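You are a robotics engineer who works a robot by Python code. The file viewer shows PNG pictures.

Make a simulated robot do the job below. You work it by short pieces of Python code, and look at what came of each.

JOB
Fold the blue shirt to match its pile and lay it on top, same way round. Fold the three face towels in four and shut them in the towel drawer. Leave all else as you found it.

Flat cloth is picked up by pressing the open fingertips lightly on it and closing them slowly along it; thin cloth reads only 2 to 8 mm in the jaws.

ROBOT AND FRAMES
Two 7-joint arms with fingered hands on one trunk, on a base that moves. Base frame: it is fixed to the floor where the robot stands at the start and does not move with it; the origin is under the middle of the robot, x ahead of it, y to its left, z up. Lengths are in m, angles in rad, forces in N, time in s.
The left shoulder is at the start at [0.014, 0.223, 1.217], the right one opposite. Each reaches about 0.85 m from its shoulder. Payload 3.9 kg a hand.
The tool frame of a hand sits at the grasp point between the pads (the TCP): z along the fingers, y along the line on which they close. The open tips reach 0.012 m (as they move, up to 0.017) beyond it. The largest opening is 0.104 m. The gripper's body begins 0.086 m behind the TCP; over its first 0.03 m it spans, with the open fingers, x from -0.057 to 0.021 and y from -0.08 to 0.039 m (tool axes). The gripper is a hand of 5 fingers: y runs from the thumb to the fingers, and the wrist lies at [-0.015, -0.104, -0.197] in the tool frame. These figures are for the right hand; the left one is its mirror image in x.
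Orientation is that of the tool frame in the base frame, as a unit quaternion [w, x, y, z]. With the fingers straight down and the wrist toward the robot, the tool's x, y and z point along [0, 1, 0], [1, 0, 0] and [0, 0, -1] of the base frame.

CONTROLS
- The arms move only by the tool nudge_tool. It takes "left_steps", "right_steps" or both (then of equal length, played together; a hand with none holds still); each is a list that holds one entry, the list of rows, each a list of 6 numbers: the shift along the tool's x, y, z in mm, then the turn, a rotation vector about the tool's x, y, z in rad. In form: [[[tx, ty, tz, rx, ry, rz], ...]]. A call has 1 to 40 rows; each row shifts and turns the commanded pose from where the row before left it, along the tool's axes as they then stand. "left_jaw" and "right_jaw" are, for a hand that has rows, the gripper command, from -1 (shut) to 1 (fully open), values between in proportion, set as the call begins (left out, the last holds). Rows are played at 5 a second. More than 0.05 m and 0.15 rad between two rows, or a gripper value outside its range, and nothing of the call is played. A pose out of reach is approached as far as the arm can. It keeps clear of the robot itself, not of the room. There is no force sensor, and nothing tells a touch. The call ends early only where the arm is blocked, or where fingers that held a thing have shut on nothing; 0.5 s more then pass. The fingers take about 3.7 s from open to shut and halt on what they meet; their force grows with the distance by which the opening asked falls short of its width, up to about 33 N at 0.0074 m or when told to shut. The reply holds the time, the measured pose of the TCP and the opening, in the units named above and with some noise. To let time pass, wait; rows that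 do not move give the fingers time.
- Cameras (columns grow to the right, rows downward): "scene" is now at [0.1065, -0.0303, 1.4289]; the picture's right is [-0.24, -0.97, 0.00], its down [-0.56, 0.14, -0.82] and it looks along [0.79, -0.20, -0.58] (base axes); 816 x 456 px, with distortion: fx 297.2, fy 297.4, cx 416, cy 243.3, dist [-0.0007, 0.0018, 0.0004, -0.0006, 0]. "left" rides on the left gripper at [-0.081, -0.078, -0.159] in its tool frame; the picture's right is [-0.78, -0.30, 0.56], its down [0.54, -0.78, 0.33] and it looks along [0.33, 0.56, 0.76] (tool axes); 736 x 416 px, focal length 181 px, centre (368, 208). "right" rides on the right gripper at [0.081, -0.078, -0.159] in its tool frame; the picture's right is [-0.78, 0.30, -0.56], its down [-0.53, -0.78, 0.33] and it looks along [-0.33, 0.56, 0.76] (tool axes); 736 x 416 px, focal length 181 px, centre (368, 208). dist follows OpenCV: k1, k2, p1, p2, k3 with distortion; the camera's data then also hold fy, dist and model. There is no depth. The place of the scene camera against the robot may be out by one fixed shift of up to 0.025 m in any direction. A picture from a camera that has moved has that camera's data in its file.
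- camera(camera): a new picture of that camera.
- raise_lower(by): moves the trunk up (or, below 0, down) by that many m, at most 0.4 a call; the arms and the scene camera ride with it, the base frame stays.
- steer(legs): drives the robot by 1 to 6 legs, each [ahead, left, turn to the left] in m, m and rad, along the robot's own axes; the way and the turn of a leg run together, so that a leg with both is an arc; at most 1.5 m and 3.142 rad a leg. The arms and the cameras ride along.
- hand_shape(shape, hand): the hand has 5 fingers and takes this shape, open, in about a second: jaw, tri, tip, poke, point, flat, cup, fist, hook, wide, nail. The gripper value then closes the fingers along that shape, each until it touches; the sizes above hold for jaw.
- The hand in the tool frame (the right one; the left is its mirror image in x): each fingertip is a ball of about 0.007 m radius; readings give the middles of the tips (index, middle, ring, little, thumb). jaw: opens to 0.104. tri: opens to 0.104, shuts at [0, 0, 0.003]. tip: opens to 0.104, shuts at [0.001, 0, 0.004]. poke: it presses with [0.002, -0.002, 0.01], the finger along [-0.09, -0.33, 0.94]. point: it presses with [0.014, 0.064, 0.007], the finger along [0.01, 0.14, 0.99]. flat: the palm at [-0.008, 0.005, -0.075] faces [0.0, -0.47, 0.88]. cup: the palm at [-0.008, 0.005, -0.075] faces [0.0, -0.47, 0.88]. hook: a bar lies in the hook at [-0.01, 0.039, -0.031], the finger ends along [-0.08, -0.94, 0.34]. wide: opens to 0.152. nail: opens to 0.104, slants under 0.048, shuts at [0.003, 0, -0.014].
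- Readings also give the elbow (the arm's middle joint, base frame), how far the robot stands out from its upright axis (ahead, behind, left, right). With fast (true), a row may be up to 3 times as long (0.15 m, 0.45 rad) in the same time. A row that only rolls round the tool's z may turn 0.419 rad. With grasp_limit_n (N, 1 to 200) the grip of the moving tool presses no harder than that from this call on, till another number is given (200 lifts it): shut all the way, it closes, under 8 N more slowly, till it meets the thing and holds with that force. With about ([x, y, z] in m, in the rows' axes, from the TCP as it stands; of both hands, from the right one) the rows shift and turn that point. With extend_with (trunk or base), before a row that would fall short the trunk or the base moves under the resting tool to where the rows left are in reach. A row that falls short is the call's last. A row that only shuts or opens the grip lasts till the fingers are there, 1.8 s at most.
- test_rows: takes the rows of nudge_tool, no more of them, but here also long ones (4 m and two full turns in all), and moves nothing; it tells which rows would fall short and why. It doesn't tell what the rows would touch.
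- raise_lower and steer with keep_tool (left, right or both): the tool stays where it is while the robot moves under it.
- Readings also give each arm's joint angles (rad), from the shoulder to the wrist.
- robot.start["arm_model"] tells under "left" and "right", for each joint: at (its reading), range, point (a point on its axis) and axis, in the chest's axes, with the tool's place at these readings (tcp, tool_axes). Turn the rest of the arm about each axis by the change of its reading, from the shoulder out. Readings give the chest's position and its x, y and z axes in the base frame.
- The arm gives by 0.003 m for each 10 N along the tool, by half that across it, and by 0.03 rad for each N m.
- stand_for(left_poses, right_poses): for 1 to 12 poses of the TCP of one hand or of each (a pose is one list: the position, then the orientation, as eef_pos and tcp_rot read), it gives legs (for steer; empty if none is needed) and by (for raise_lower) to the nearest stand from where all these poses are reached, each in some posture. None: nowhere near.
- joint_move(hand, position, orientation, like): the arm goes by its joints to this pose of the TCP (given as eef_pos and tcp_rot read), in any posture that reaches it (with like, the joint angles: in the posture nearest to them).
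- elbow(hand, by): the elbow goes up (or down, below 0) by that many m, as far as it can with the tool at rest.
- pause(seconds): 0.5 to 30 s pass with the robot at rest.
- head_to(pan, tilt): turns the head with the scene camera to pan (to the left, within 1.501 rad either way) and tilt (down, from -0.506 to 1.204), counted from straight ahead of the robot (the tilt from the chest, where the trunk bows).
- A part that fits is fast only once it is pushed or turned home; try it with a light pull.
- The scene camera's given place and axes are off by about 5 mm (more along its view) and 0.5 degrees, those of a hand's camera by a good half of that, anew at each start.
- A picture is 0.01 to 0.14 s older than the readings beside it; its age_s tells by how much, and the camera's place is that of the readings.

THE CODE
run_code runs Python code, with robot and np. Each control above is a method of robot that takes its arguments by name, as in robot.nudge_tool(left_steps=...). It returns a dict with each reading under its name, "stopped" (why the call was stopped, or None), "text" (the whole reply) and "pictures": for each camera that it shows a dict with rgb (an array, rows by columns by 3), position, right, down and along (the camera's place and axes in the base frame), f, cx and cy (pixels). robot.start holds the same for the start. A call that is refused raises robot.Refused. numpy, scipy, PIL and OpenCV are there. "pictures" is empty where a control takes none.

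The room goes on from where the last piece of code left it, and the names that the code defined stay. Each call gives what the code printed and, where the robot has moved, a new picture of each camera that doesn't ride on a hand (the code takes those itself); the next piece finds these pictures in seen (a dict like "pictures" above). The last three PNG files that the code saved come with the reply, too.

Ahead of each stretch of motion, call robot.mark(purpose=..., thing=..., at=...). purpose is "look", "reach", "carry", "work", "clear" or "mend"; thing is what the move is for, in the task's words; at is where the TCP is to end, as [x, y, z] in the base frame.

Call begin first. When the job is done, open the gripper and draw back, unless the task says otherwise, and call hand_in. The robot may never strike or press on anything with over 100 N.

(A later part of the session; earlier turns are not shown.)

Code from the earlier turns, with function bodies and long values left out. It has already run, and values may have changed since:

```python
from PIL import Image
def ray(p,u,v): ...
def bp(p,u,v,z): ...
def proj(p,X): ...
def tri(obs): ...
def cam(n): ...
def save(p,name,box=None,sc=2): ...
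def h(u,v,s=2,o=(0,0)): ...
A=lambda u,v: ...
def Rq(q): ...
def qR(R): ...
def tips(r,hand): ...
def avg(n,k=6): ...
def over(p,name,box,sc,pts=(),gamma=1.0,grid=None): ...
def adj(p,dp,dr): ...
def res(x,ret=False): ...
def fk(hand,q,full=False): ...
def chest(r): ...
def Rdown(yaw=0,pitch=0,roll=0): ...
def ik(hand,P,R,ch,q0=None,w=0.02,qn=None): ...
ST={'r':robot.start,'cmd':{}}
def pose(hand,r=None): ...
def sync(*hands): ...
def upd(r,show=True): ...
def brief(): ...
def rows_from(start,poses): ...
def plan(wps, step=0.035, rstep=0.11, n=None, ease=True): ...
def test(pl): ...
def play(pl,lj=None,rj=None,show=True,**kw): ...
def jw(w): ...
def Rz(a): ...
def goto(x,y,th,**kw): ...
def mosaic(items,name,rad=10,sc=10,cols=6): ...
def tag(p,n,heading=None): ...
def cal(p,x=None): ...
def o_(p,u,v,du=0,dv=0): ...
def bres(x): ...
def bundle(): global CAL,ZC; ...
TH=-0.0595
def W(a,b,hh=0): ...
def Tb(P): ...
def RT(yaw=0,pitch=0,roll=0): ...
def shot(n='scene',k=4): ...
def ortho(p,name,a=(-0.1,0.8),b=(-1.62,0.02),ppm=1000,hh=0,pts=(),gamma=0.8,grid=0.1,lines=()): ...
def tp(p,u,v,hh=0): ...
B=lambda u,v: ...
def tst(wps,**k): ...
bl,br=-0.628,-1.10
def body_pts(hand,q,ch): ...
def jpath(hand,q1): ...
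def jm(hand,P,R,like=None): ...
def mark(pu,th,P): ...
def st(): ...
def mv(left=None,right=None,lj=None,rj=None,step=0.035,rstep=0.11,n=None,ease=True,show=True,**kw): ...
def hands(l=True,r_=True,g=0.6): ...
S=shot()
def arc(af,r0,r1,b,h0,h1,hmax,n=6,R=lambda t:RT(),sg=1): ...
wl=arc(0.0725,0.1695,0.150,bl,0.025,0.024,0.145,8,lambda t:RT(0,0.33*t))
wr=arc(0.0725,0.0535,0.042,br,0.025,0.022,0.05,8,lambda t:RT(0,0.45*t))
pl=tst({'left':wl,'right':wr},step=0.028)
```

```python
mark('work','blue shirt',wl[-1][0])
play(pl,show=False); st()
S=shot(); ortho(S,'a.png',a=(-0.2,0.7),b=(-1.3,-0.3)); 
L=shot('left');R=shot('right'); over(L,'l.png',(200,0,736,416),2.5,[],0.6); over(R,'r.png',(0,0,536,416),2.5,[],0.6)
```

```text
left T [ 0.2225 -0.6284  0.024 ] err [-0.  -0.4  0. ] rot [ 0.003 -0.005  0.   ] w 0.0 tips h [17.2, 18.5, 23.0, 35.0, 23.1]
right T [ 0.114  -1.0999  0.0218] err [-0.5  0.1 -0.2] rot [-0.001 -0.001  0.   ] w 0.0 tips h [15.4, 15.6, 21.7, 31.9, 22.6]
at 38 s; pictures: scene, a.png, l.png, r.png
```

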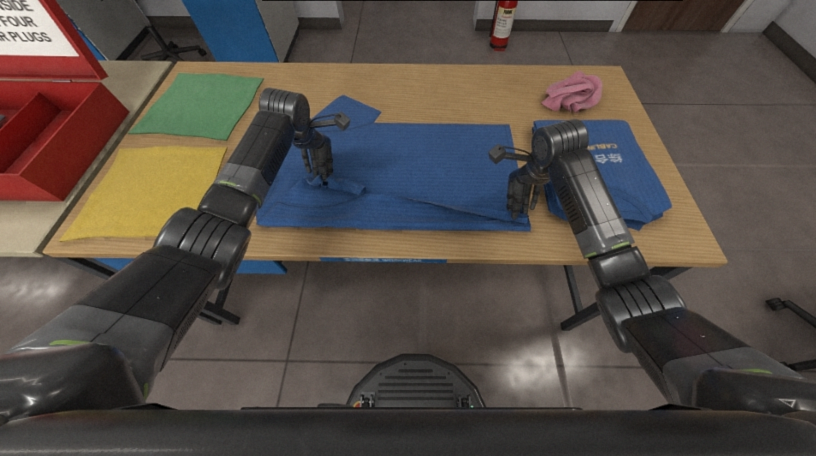

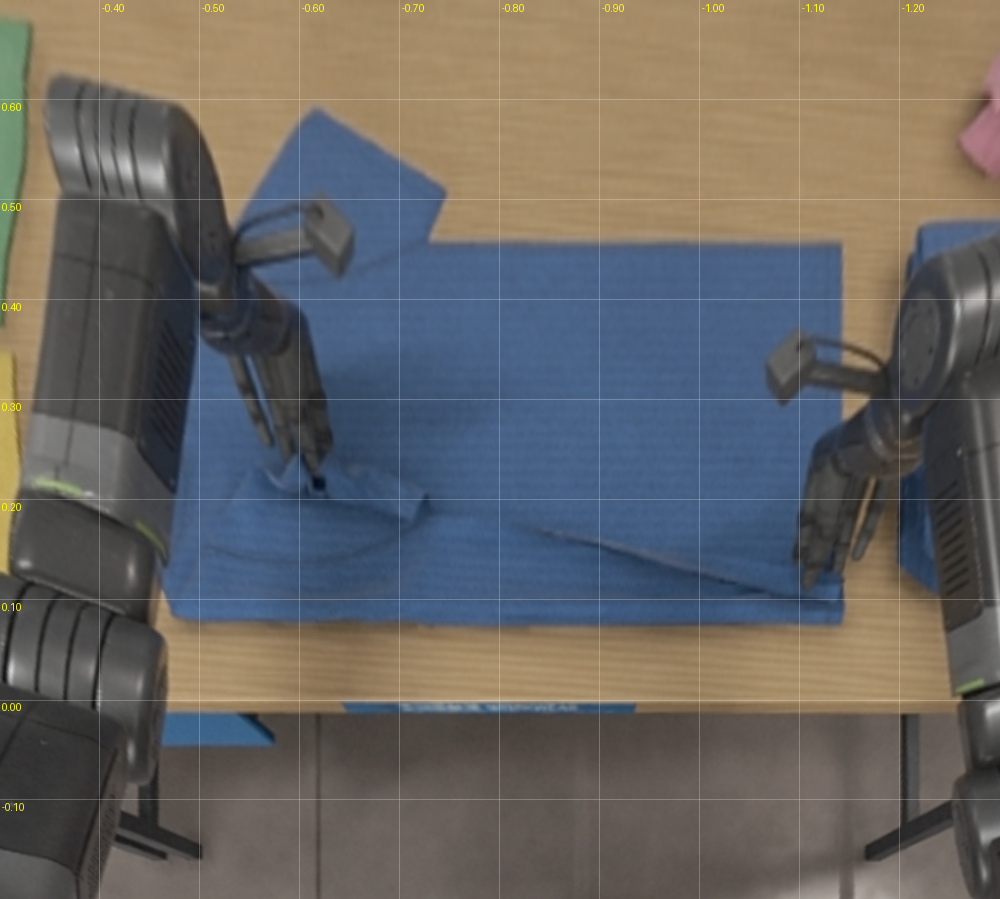

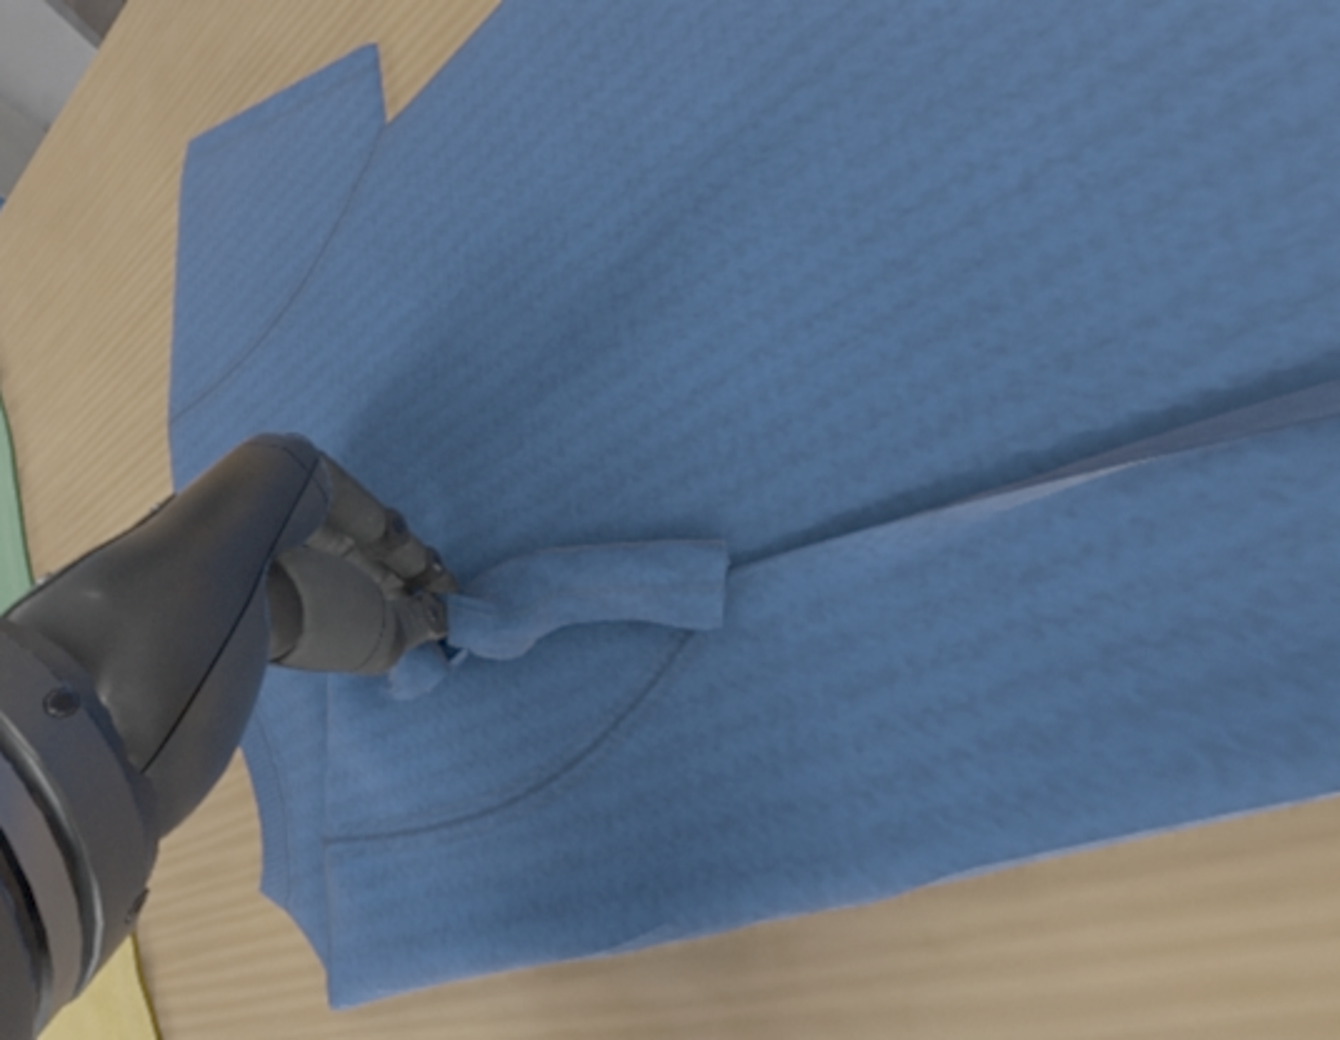

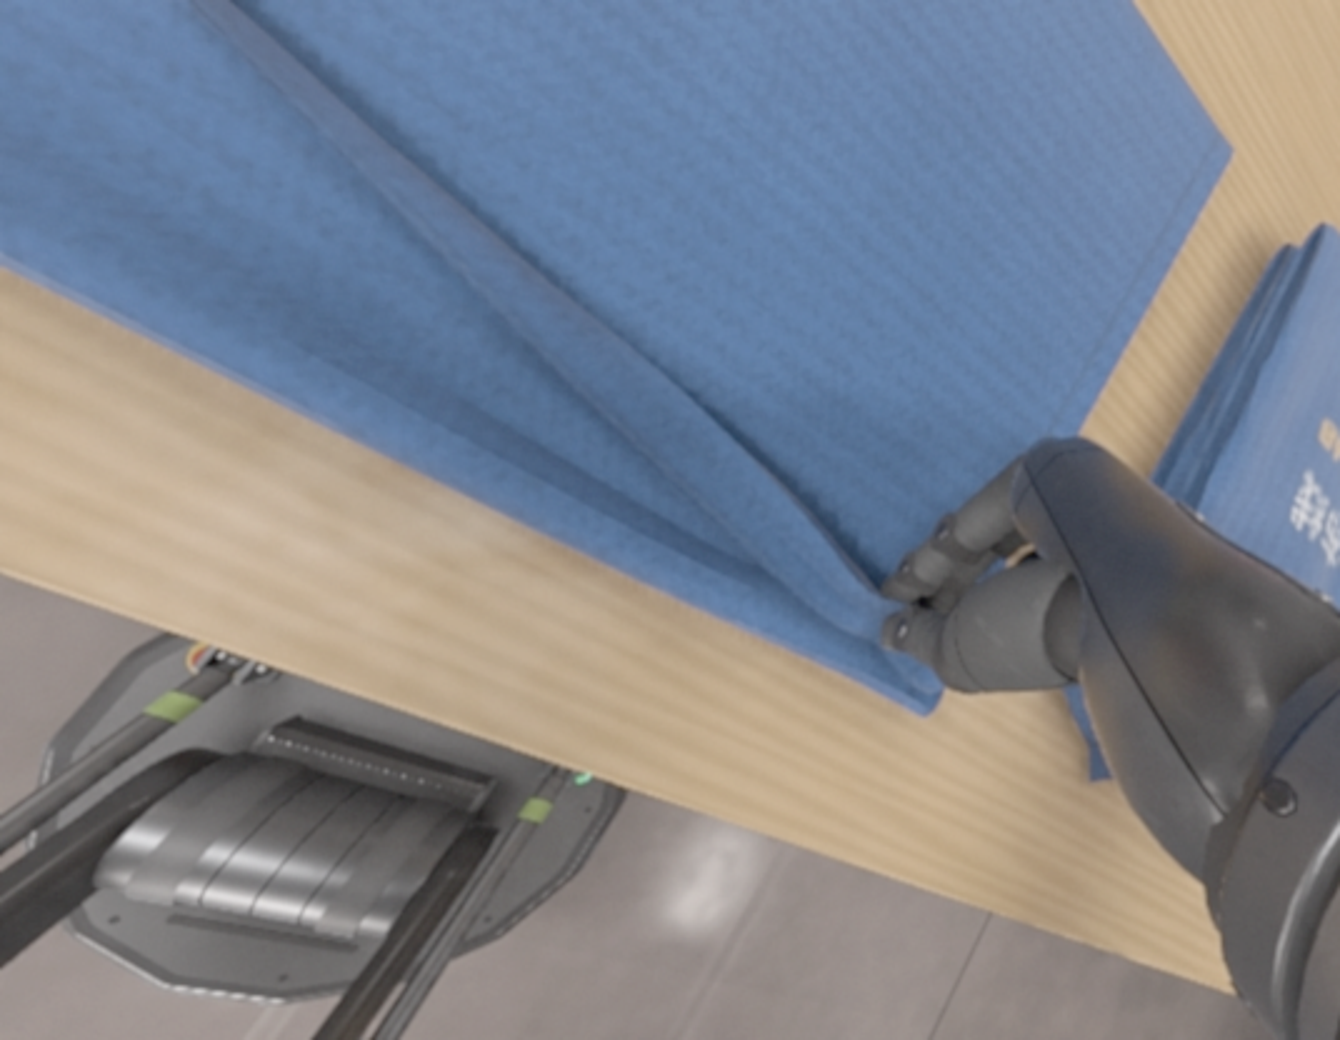

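```python
mark('clear','blue shirt',W(0.226,bl,0.03))
mv([(W(0.226,bl,0.029),RT(0,0.33))],[(W(0.12,br,0.03),RT(0,0.45))],n=7,ease=False,lj=0.046,rj=0.046)
S=shot(); ortho(S,'a.png',a=(-0.1,0.6),b=(-1.3,-0.3)); hands()
```

```text
t 39.8
left T [ 0.2261 -0.6284  0.0292] err [ 0.1 -0.4  0.2] rot [ 0.003 -0.005  0.   ] w 0.0463 tips h [16.1, 15.8, 19.6, 30.4, 36.6]
right T [ 0.1201 -1.1001  0.0304] err [ 0.1 -0.1  0.4] rot [-0.001 -0.001  0.   ] w 0.0463 tips h [13.7, 13.7, 17.0, 26.8, 40.9]
at 40 s; pictures: scene, a.png, h.png
```

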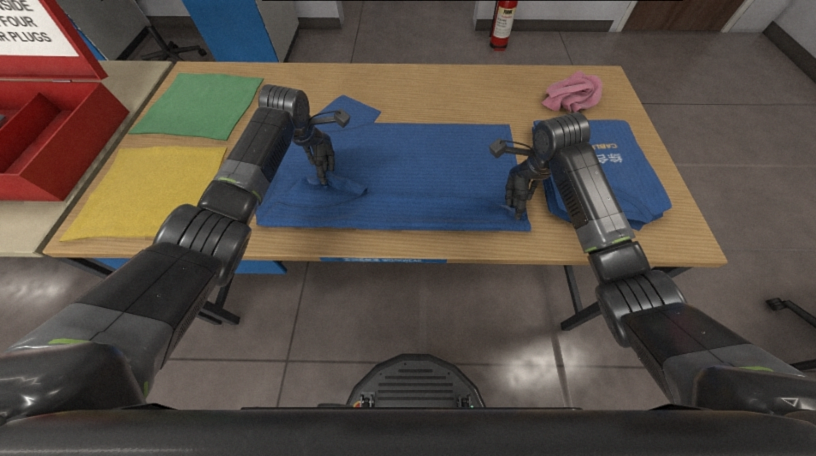

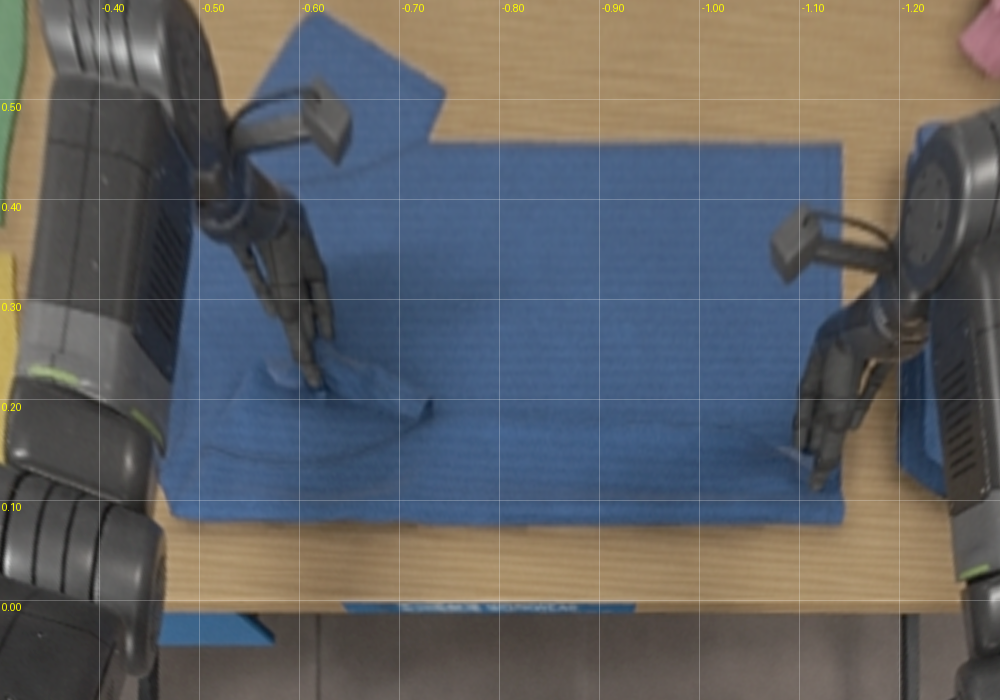

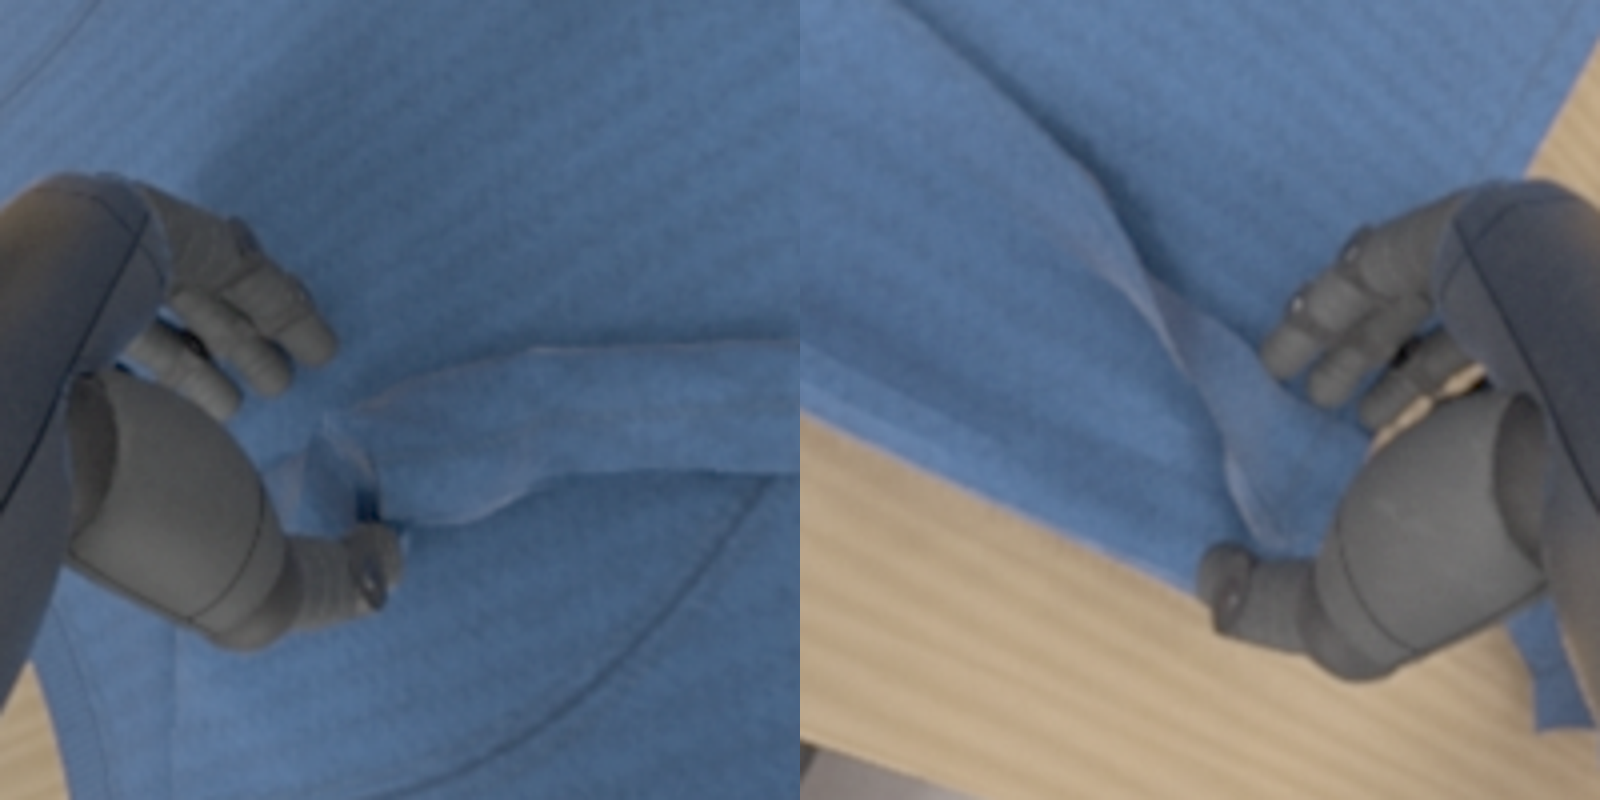

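```python
mark('work','blue shirt',W(0.32,bl,0.06))
mv([(W(0.224,bl,0.0205),RT(0,-0.15)),(W(0.30,bl,0.0205),RT(0,-0.2)),(W(0.32,bl,0.08),RT(0,-0.3))],[(W(0.125,br,0.023),RT(0,-0.15)),(W(0.205,br,0.021),RT(0,-0.2)),(W(0.25,br,0.08),RT(0,-0.3))],step=0.02)
S=shot(); ortho(S,'a.png',a=(-0.1,0.6),b=(-1.3,-0.3)); 
L=shot('left');R=shot('right'); over(L,'l.png',(200,100,636,416),2.5,[],0.6); over(R,'r.png',(100,100,536,416),2.5,[],0.6)
```

```text
t 43.5
left T [ 0.3196 -0.6284  0.0803] err [-0.4 -0.4  0.3] rot [ 0.001  0.002 -0.001] w 0.0458 tips h [85.2, 85.0, 89.0, 101.6, 68.8]
right T [ 0.2502 -1.0998  0.0808] err [0.2 0.2 0.8] rot [0.003 0.002 0.003] w 0.0463 tips h [85.5, 85.7, 89.7, 102.1, 69.0]
at 44 s; pictures: scene, a.png, l.png, r.png
```

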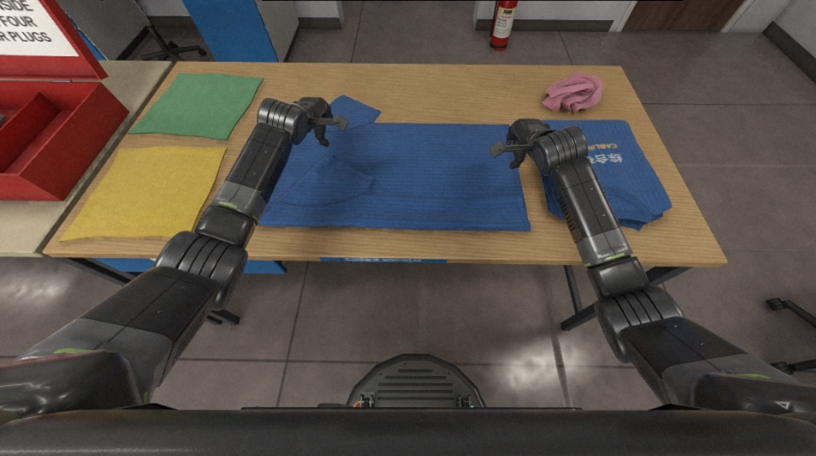

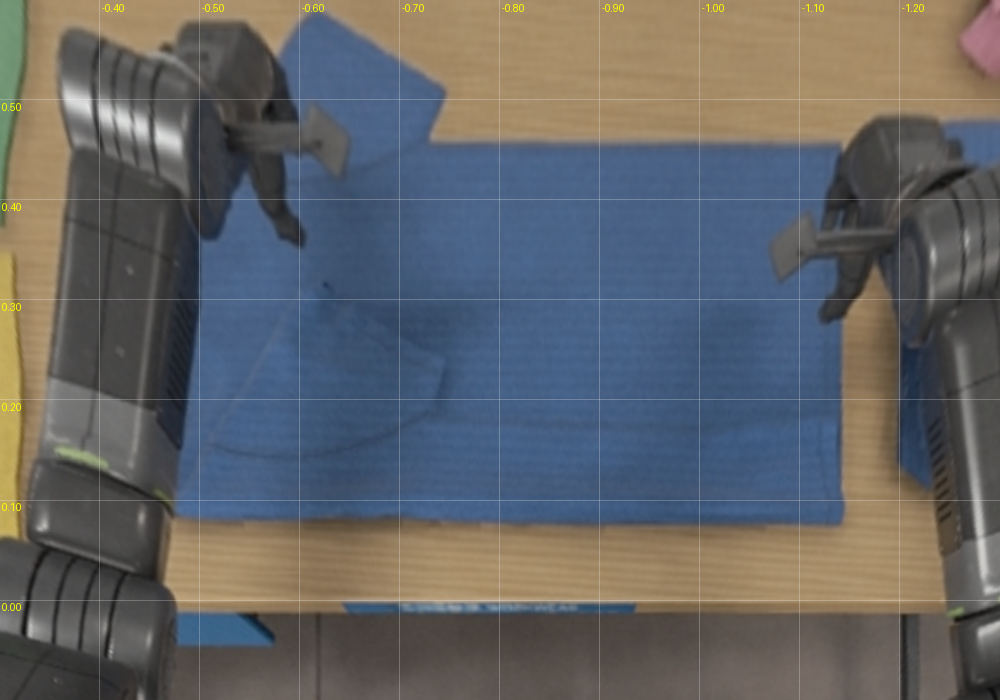

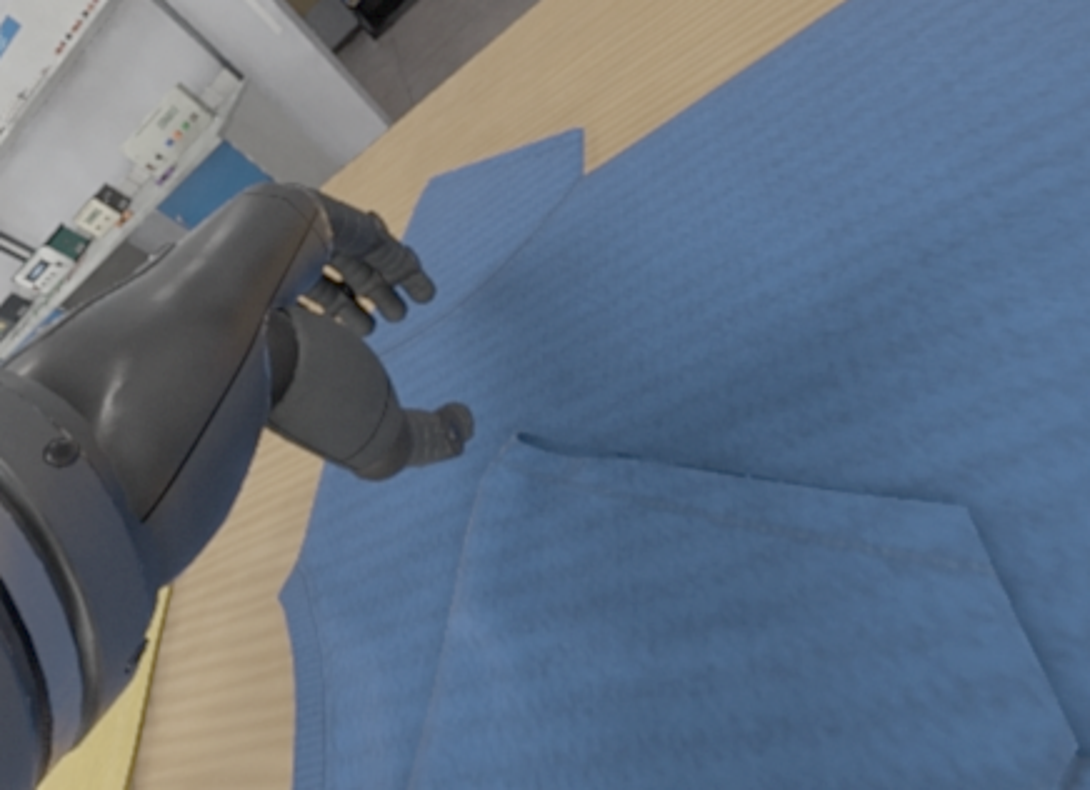

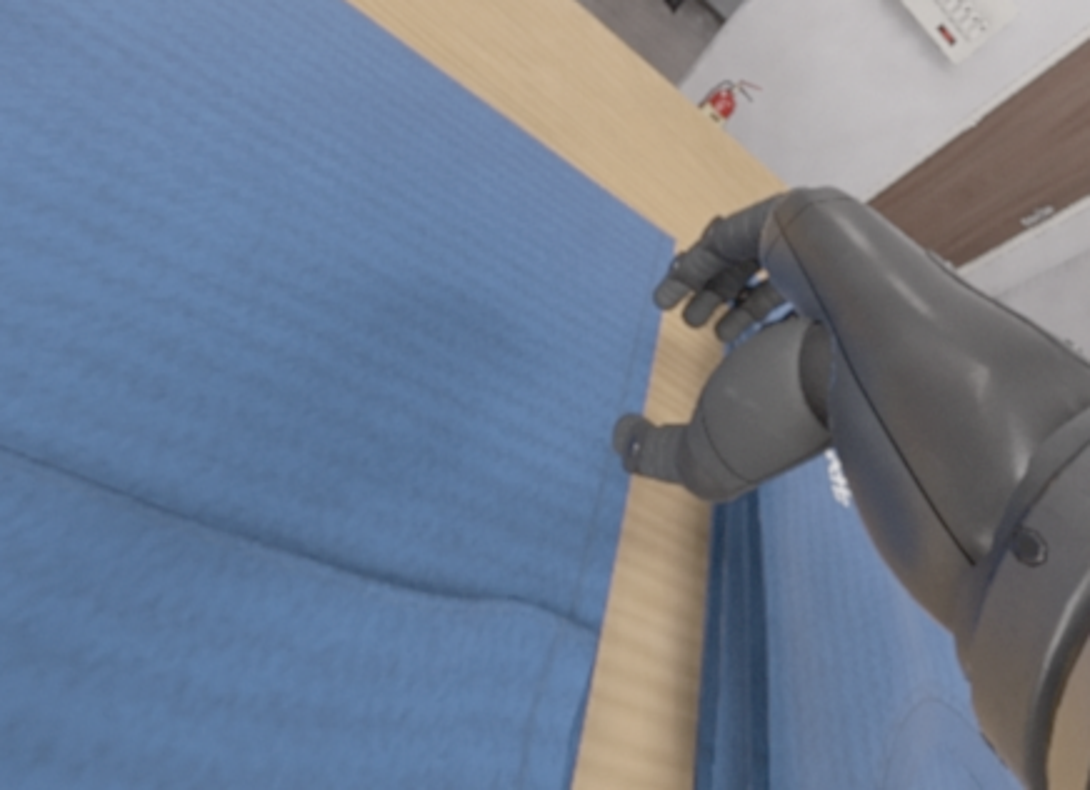

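```python
def gotoT(a,b,yaw=0,**kw):
    P=W(a,b); r=goto(P[0],P[1],TH+yaw,**kw); print('robot T',Tb([*ST['r']['robot x, y, heading'][:2],0])[:2],ST['r']['robot x, y, heading'][2]-TH); return r
mark('reach','blue shirt',W(0.55,bl,0.08))
gotoT(-0.15,-0.866); st()
S=shot(); ortho(S,'a.png',a=(-0.1,0.7),b=(-1.3,-0.3)); 
L=shot('left');R=shot('right'); ortho(L,'l.png',a=(0.3,0.7),b=(-0.85,-0.45),ppm=2000,grid=0.05); ortho(R,'r.png',a=(0.2,0.6),b=(-1.3,-0.9),ppm=2000,grid=0.05)
```

```text
t 46.0 stopped None base [0.4876, -1.048, -0.064] chest [0.4647, -1.0464, 1.2173] out [0.76, 0.35, 0.38, 0.4]
  left [1.2068, -0.8606, 0.8643] w 0.0458 err [0. 0. 0.] q [0.794, 0.286, -0.459, 1.04, 0.272, -0.771, 0.304] el [0.756, -0.757, 1.004]
  right [1.1021, -1.3255, 0.8648] w 0.0463 err [0. 0. 0.] q [0.536, 0.358, -0.353, 1.463, 0.185, -0.948, 0.372] el [0.652, -1.39, 0.958]
robot T [-0.1505 -0.8698] -0.004500000000000004
left T [ 0.5562 -0.64    0.0803] err [0. 0. 0.] rot [0. 0. 0.] w 0.0458 tips h [85.2, 85.0, 89.0, 101.6, 68.8]
right T [ 0.4794 -1.1103  0.0808] err [0. 0. 0.] rot [0. 0. 0.] w 0.0463 tips h [85.5, 85.7, 89.7, 102.1, 69.0]
at 46 s; pictures: scene, a.png, l.png, r.png
```

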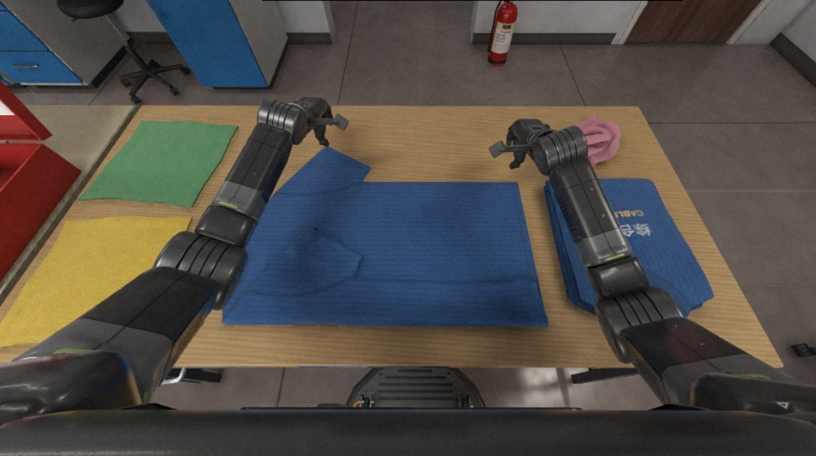

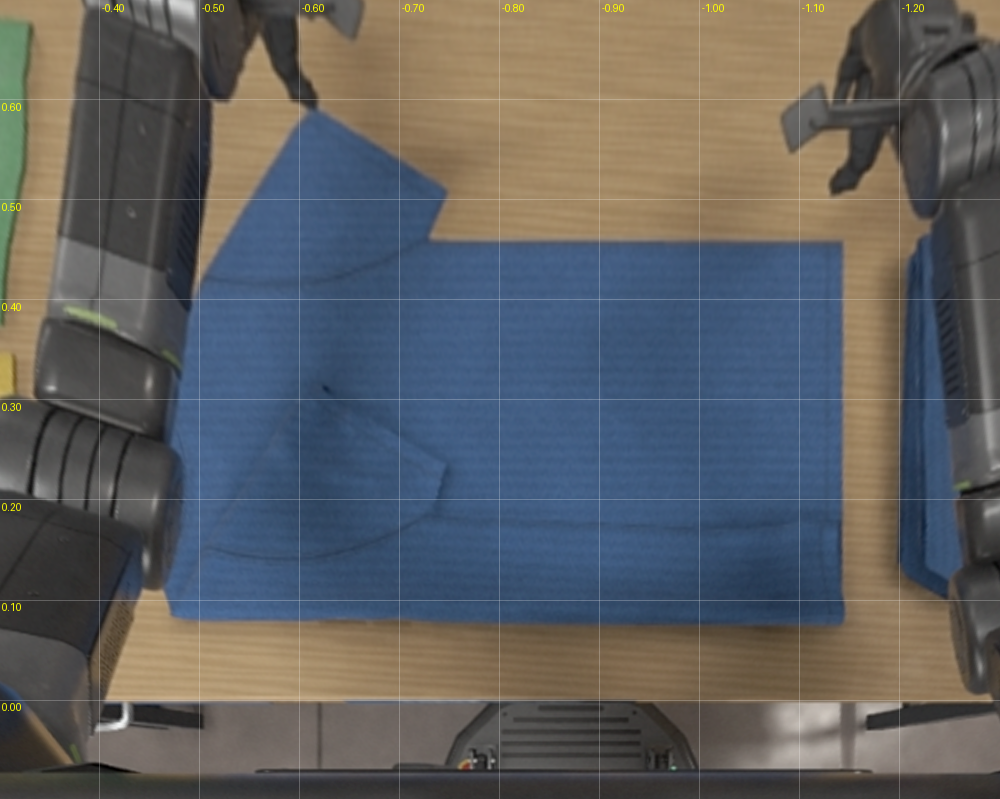

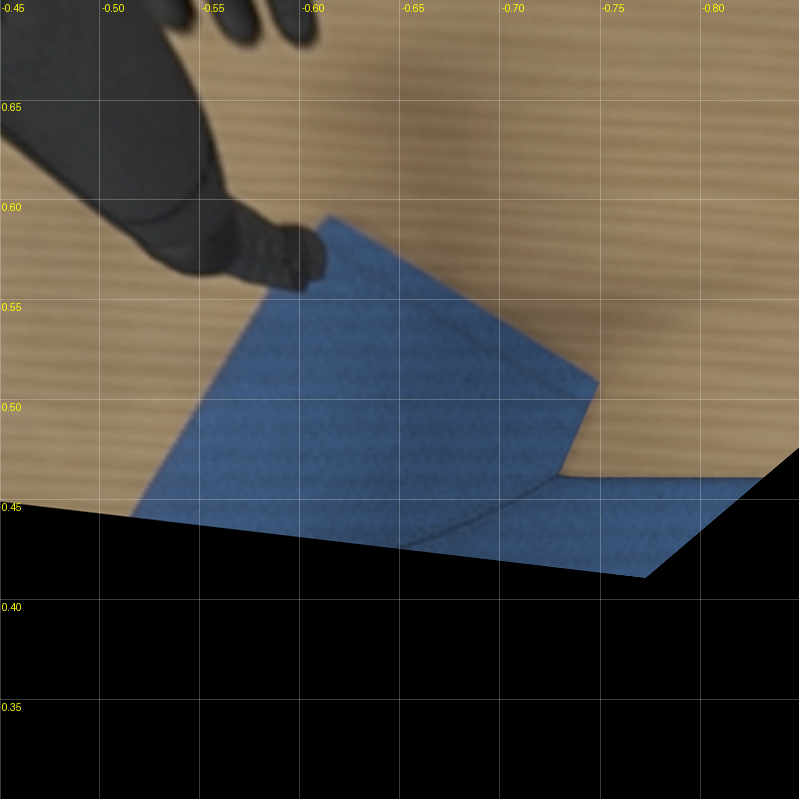

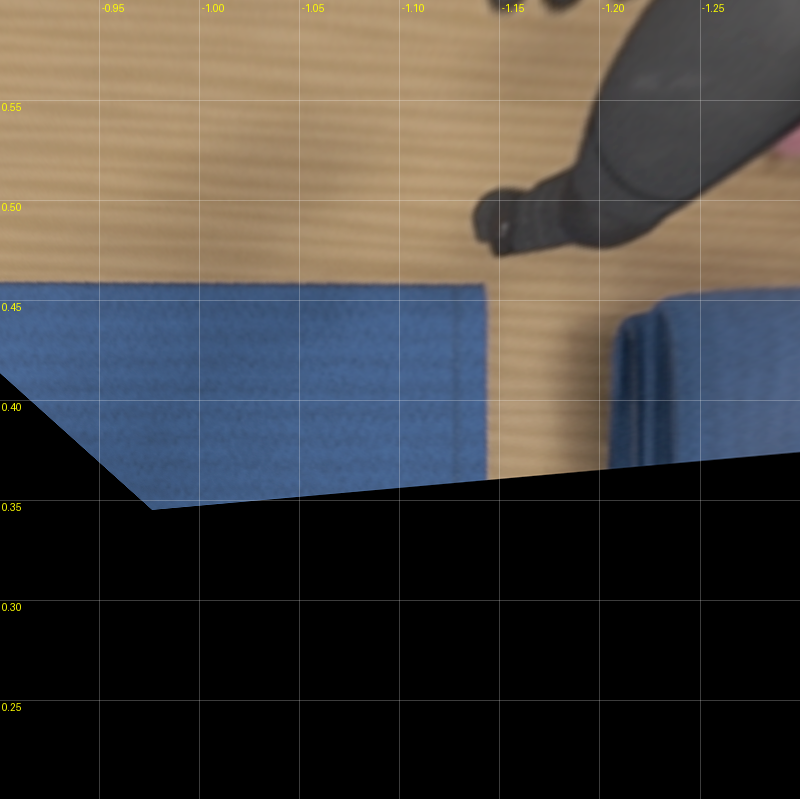

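```python
bl,br=-0.632,-1.108
wl=[(W(0.542,bl,0.03),RT()),(W(0.542,bl,0.0075),RT())]; wr=[(W(0.4235,br,0.03),RT()),(W(0.4235,br,0.0075),RT())]
pl=plan({'left':wl,'right':wr},step=0.016,rstep=0.08)
rr=robot.test_rows(**{hd+'_steps':[rows_from(ST['cmd'][hd],p_)] for hd,p_ in pl.items()})
ok='every row' in rr['text']; print(rr['text'][:200])
if ok:
    mark('reach','blue shirt',wl[-1][0]); play(pl,show=False); st()
    mark('work','blue shirt',W(0.518,bl,0.0075))
    mv([(W(0.518,bl,0.0075),RT())],[(W(0.3995,br,0.0075),RT())],n=8,ease=False,lj=0,rj=0)
    S=shot(); ortho(S,'a.png',a=(-0.1,0.7),b=(-1.3,-0.3)); hands()
```

```text
every row is in reach
left fingertips at the last pose, as now bent (base frame): [[1.223, -0.86, 0.787], [1.224, -0.843, 0.787], [1.225, -0.826, 0.791], [1.229, -0.812, 0.803], [1.162, -0.85, 0.788]]
left T [ 0.5428 -0.6321  0.0095] err [ 0.8 -0.1  2. ] rot [ 0.003 -0.006 -0.001] w 0.0458 tips h [5.7, 5.5, 9.6, 22.0, 6.7]
right T [ 0.4234 -1.1075  0.0092] err [-0.1  0.5  1.7] rot [0.001 0.001 0.001] w 0.0465 tips h [5.0, 5.0, 9.0, 21.2, 6.2]
t 50.3
left T [ 0.5197 -0.6326  0.0109] err [ 1.7 -0.6  3.4] rot [ 0.001 -0.004 -0.001] w 0.0 tips h [6.7, 4.8, 11.5, 22.6, 6.1]
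right T [ 0.4008 -1.1074  0.0107] err [1.3 0.6 3.2] rot [ 0.001 -0.001  0.001] w 0.0 tips h [6.3, 4.5, 8.5, 22.6, 6.9]
at 51 s; pictures: scene, a.png, h.png
```

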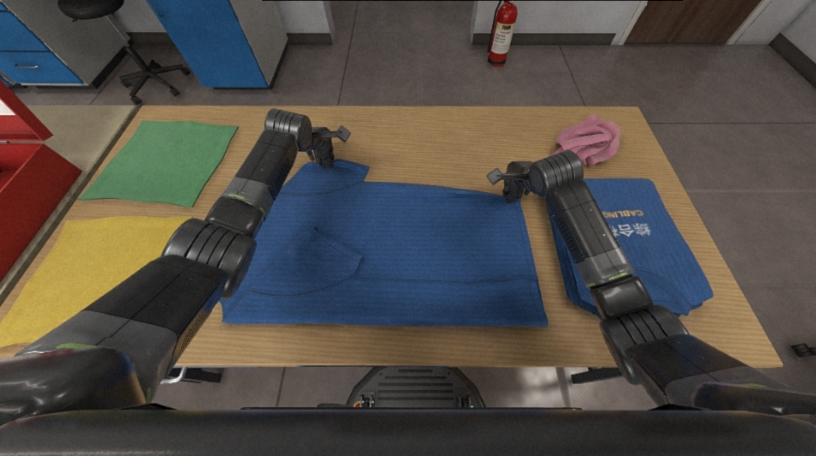

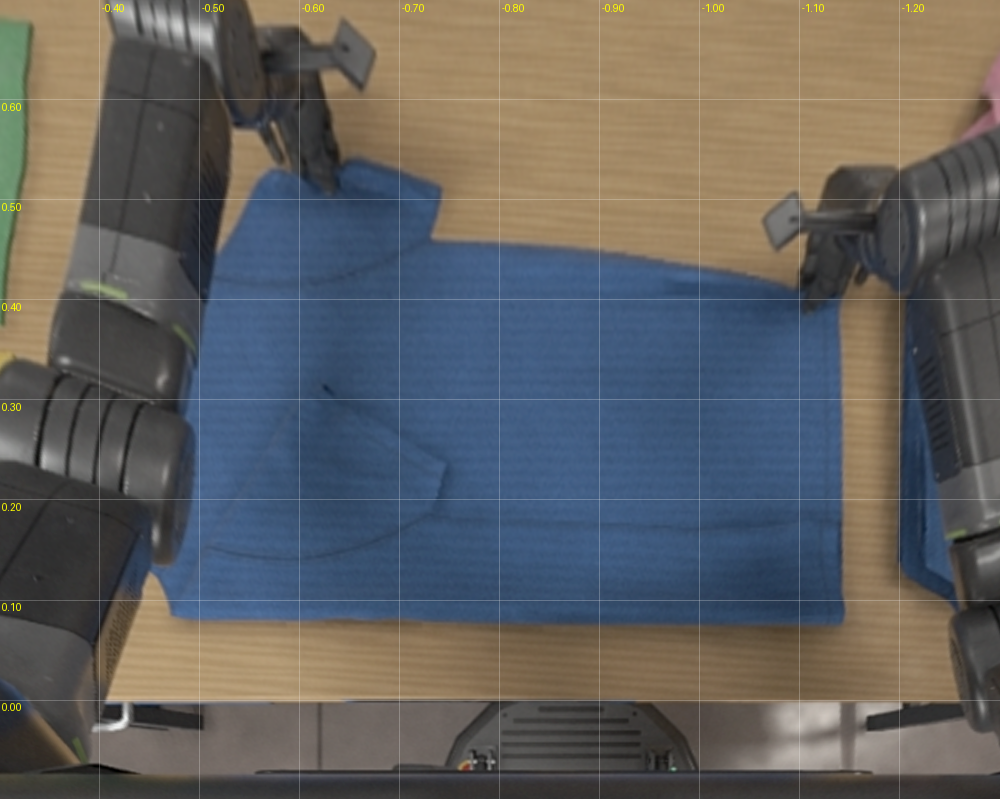

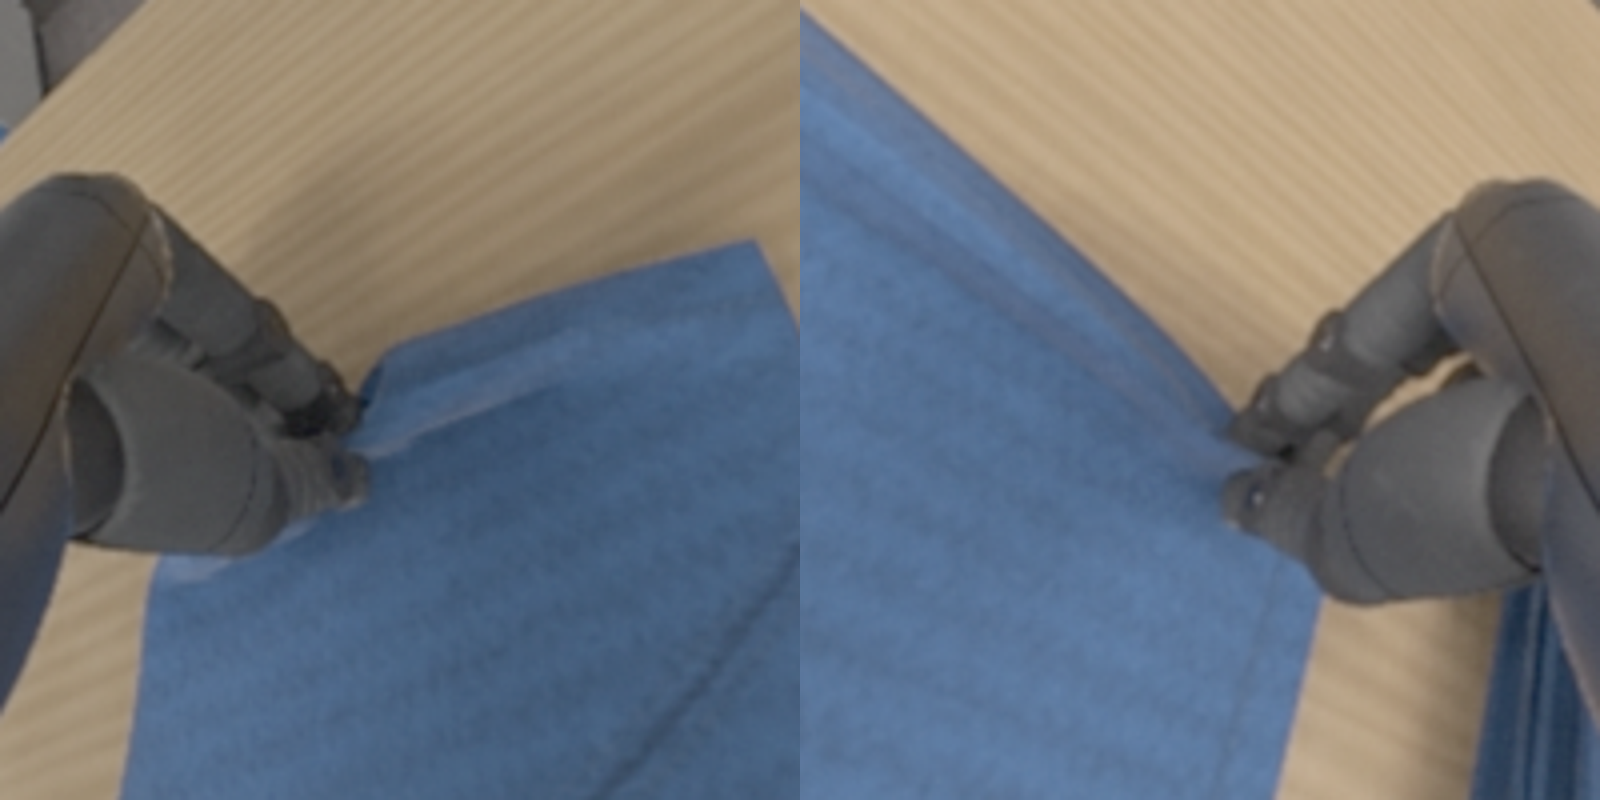

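```python
def run(wps,step=0.028,rstep=0.11,lj=None,rj=None,n=None,show=True,ease=True,**kw):
    pl=plan(wps,step,rstep,n,ease)
    rr=robot.test_rows(**{hd+'_steps':[rows_from(ST['cmd'][hd],p_[:40])] for hd,p_ in pl.items()})
    if 'every row' not in rr['text']:
        print('NOT RUN:',' | '.join(l for l in rr['text'].split('\n') if 'fingertips at' not in l)); raise RuntimeError('out of reach')
    r=play(pl,lj=None if lj is None else jw(lj),rj=None if rj is None else jw(rj),show=False,**kw)
    if show: print('t',r['time_s']); st()
    if r['stopped']: raise RuntimeError('stopped')
    return r
wl=arc(0.367,0.151,0.152,bl,0.012,0.028,0.135,8,lambda t:RT(0,-0.33*t),sg=-1)
wr=arc(0.359,0.0405,0.041,br,0.012,0.023,0.045,8,lambda t:RT(0,-0.4*t),sg=-1)
mark('work','blue shirt',wl[-1][0]); run({'left':wl,'right':wr})
S=shot(); ortho(S,'a.png',a=(-0.1,0.7),b=(-1.3,-0.3)); hands()
```

```text
t 55.5
left T [ 0.2157 -0.6319  0.0278] err [ 0.7  0.1 -0.2] rot [ 0.    -0.001 -0.002] w 0.0 tips h [24.3, 23.8, 28.5, 39.5, 21.5]
right T [ 0.3184 -1.1081  0.0236] err [ 0.4 -0.1  0.6] rot [-0.004  0.003  0.001] w 0.0 tips h [21.1, 19.8, 21.8, 35.6, 17.4]
at 55 s; pictures: scene, a.png, h.png
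```

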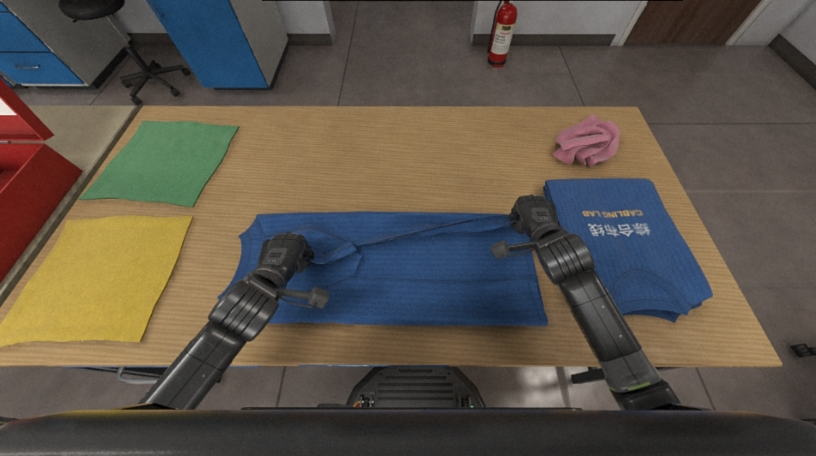

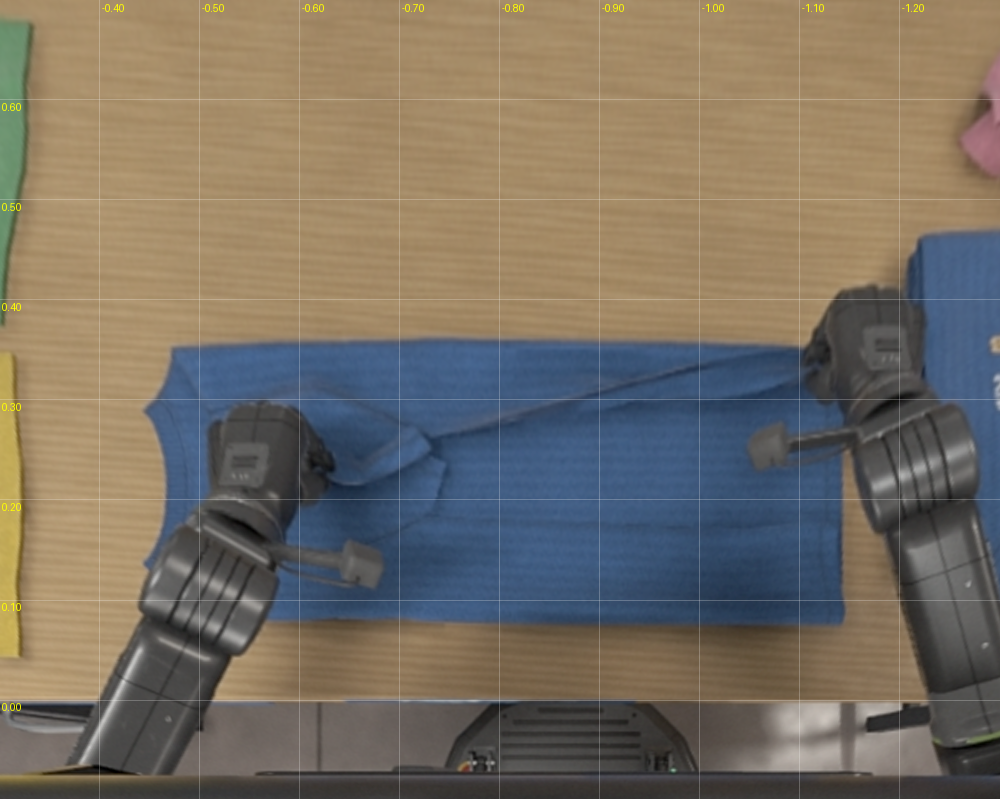

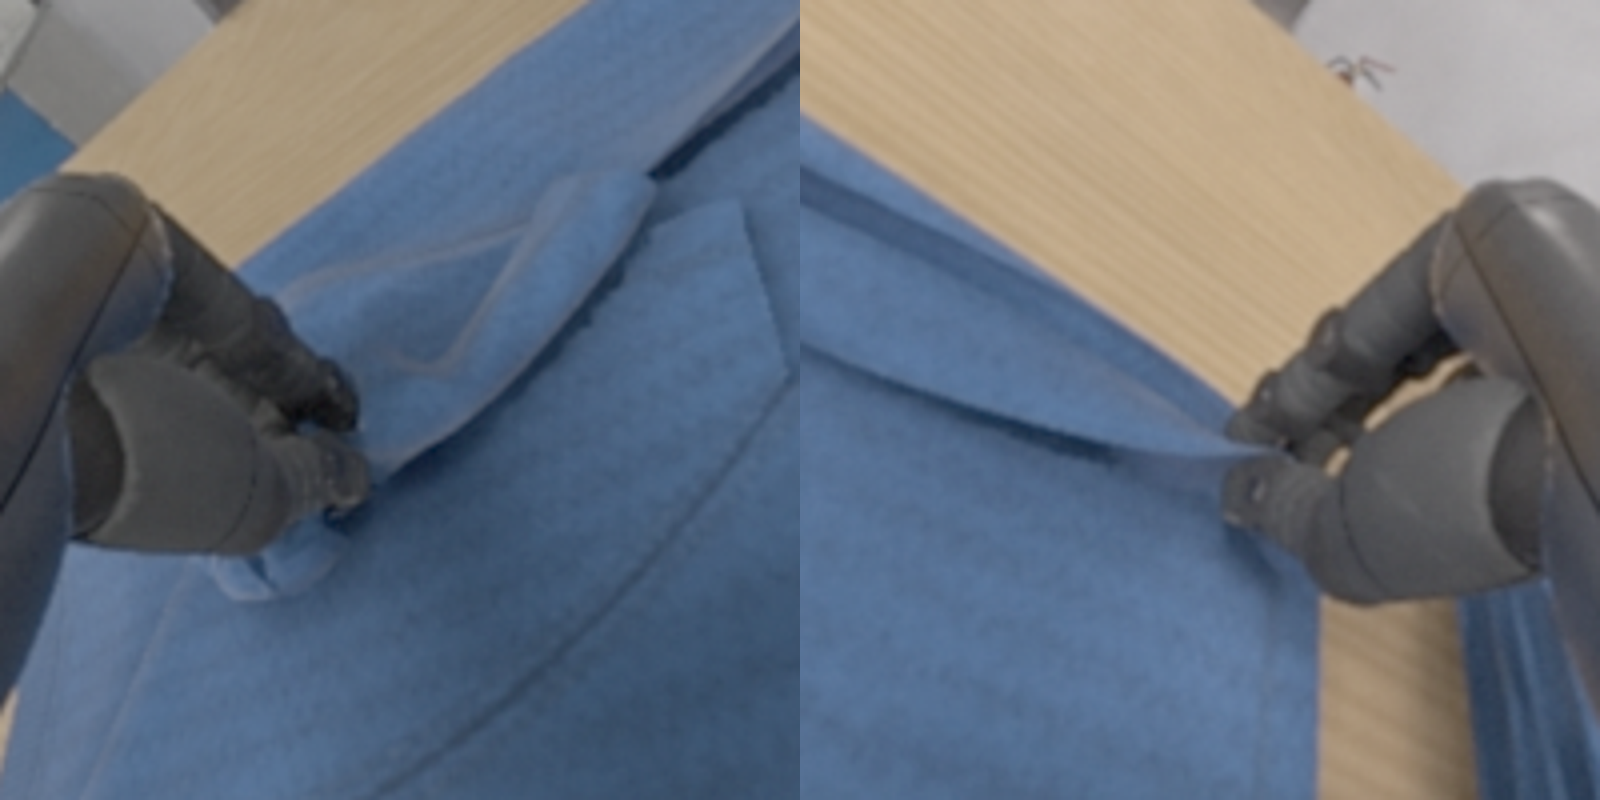

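```python
mark('clear','blue shirt',W(0.212,bl,0.032))
mv([(W(0.212,bl,0.032),RT(0,-0.33))],[(W(0.312,br,0.031),RT(0,-0.4))],n=7,ease=False,lj=0.046,rj=0.046)
S=shot(); ortho(S,'a.png',a=(-0.1,0.6),b=(-1.3,-0.3)); hands()
```

```text
t 57.1
left T [ 0.2132 -0.6312  0.0313] err [ 1.2  0.8 -0.7] rot [ 0.    -0.001 -0.002] w 0.0465 tips h [37.4, 37.0, 41.1, 52.4, 19.1]
right T [ 0.312  -1.1084  0.0315] err [-0.  -0.4  0.5] rot [-0.004  0.003  0.001] w 0.046 tips h [38.9, 40.1, 43.5, 55.0, 16.5]
at 57 s; pictures: scene, a.png, h.png
```

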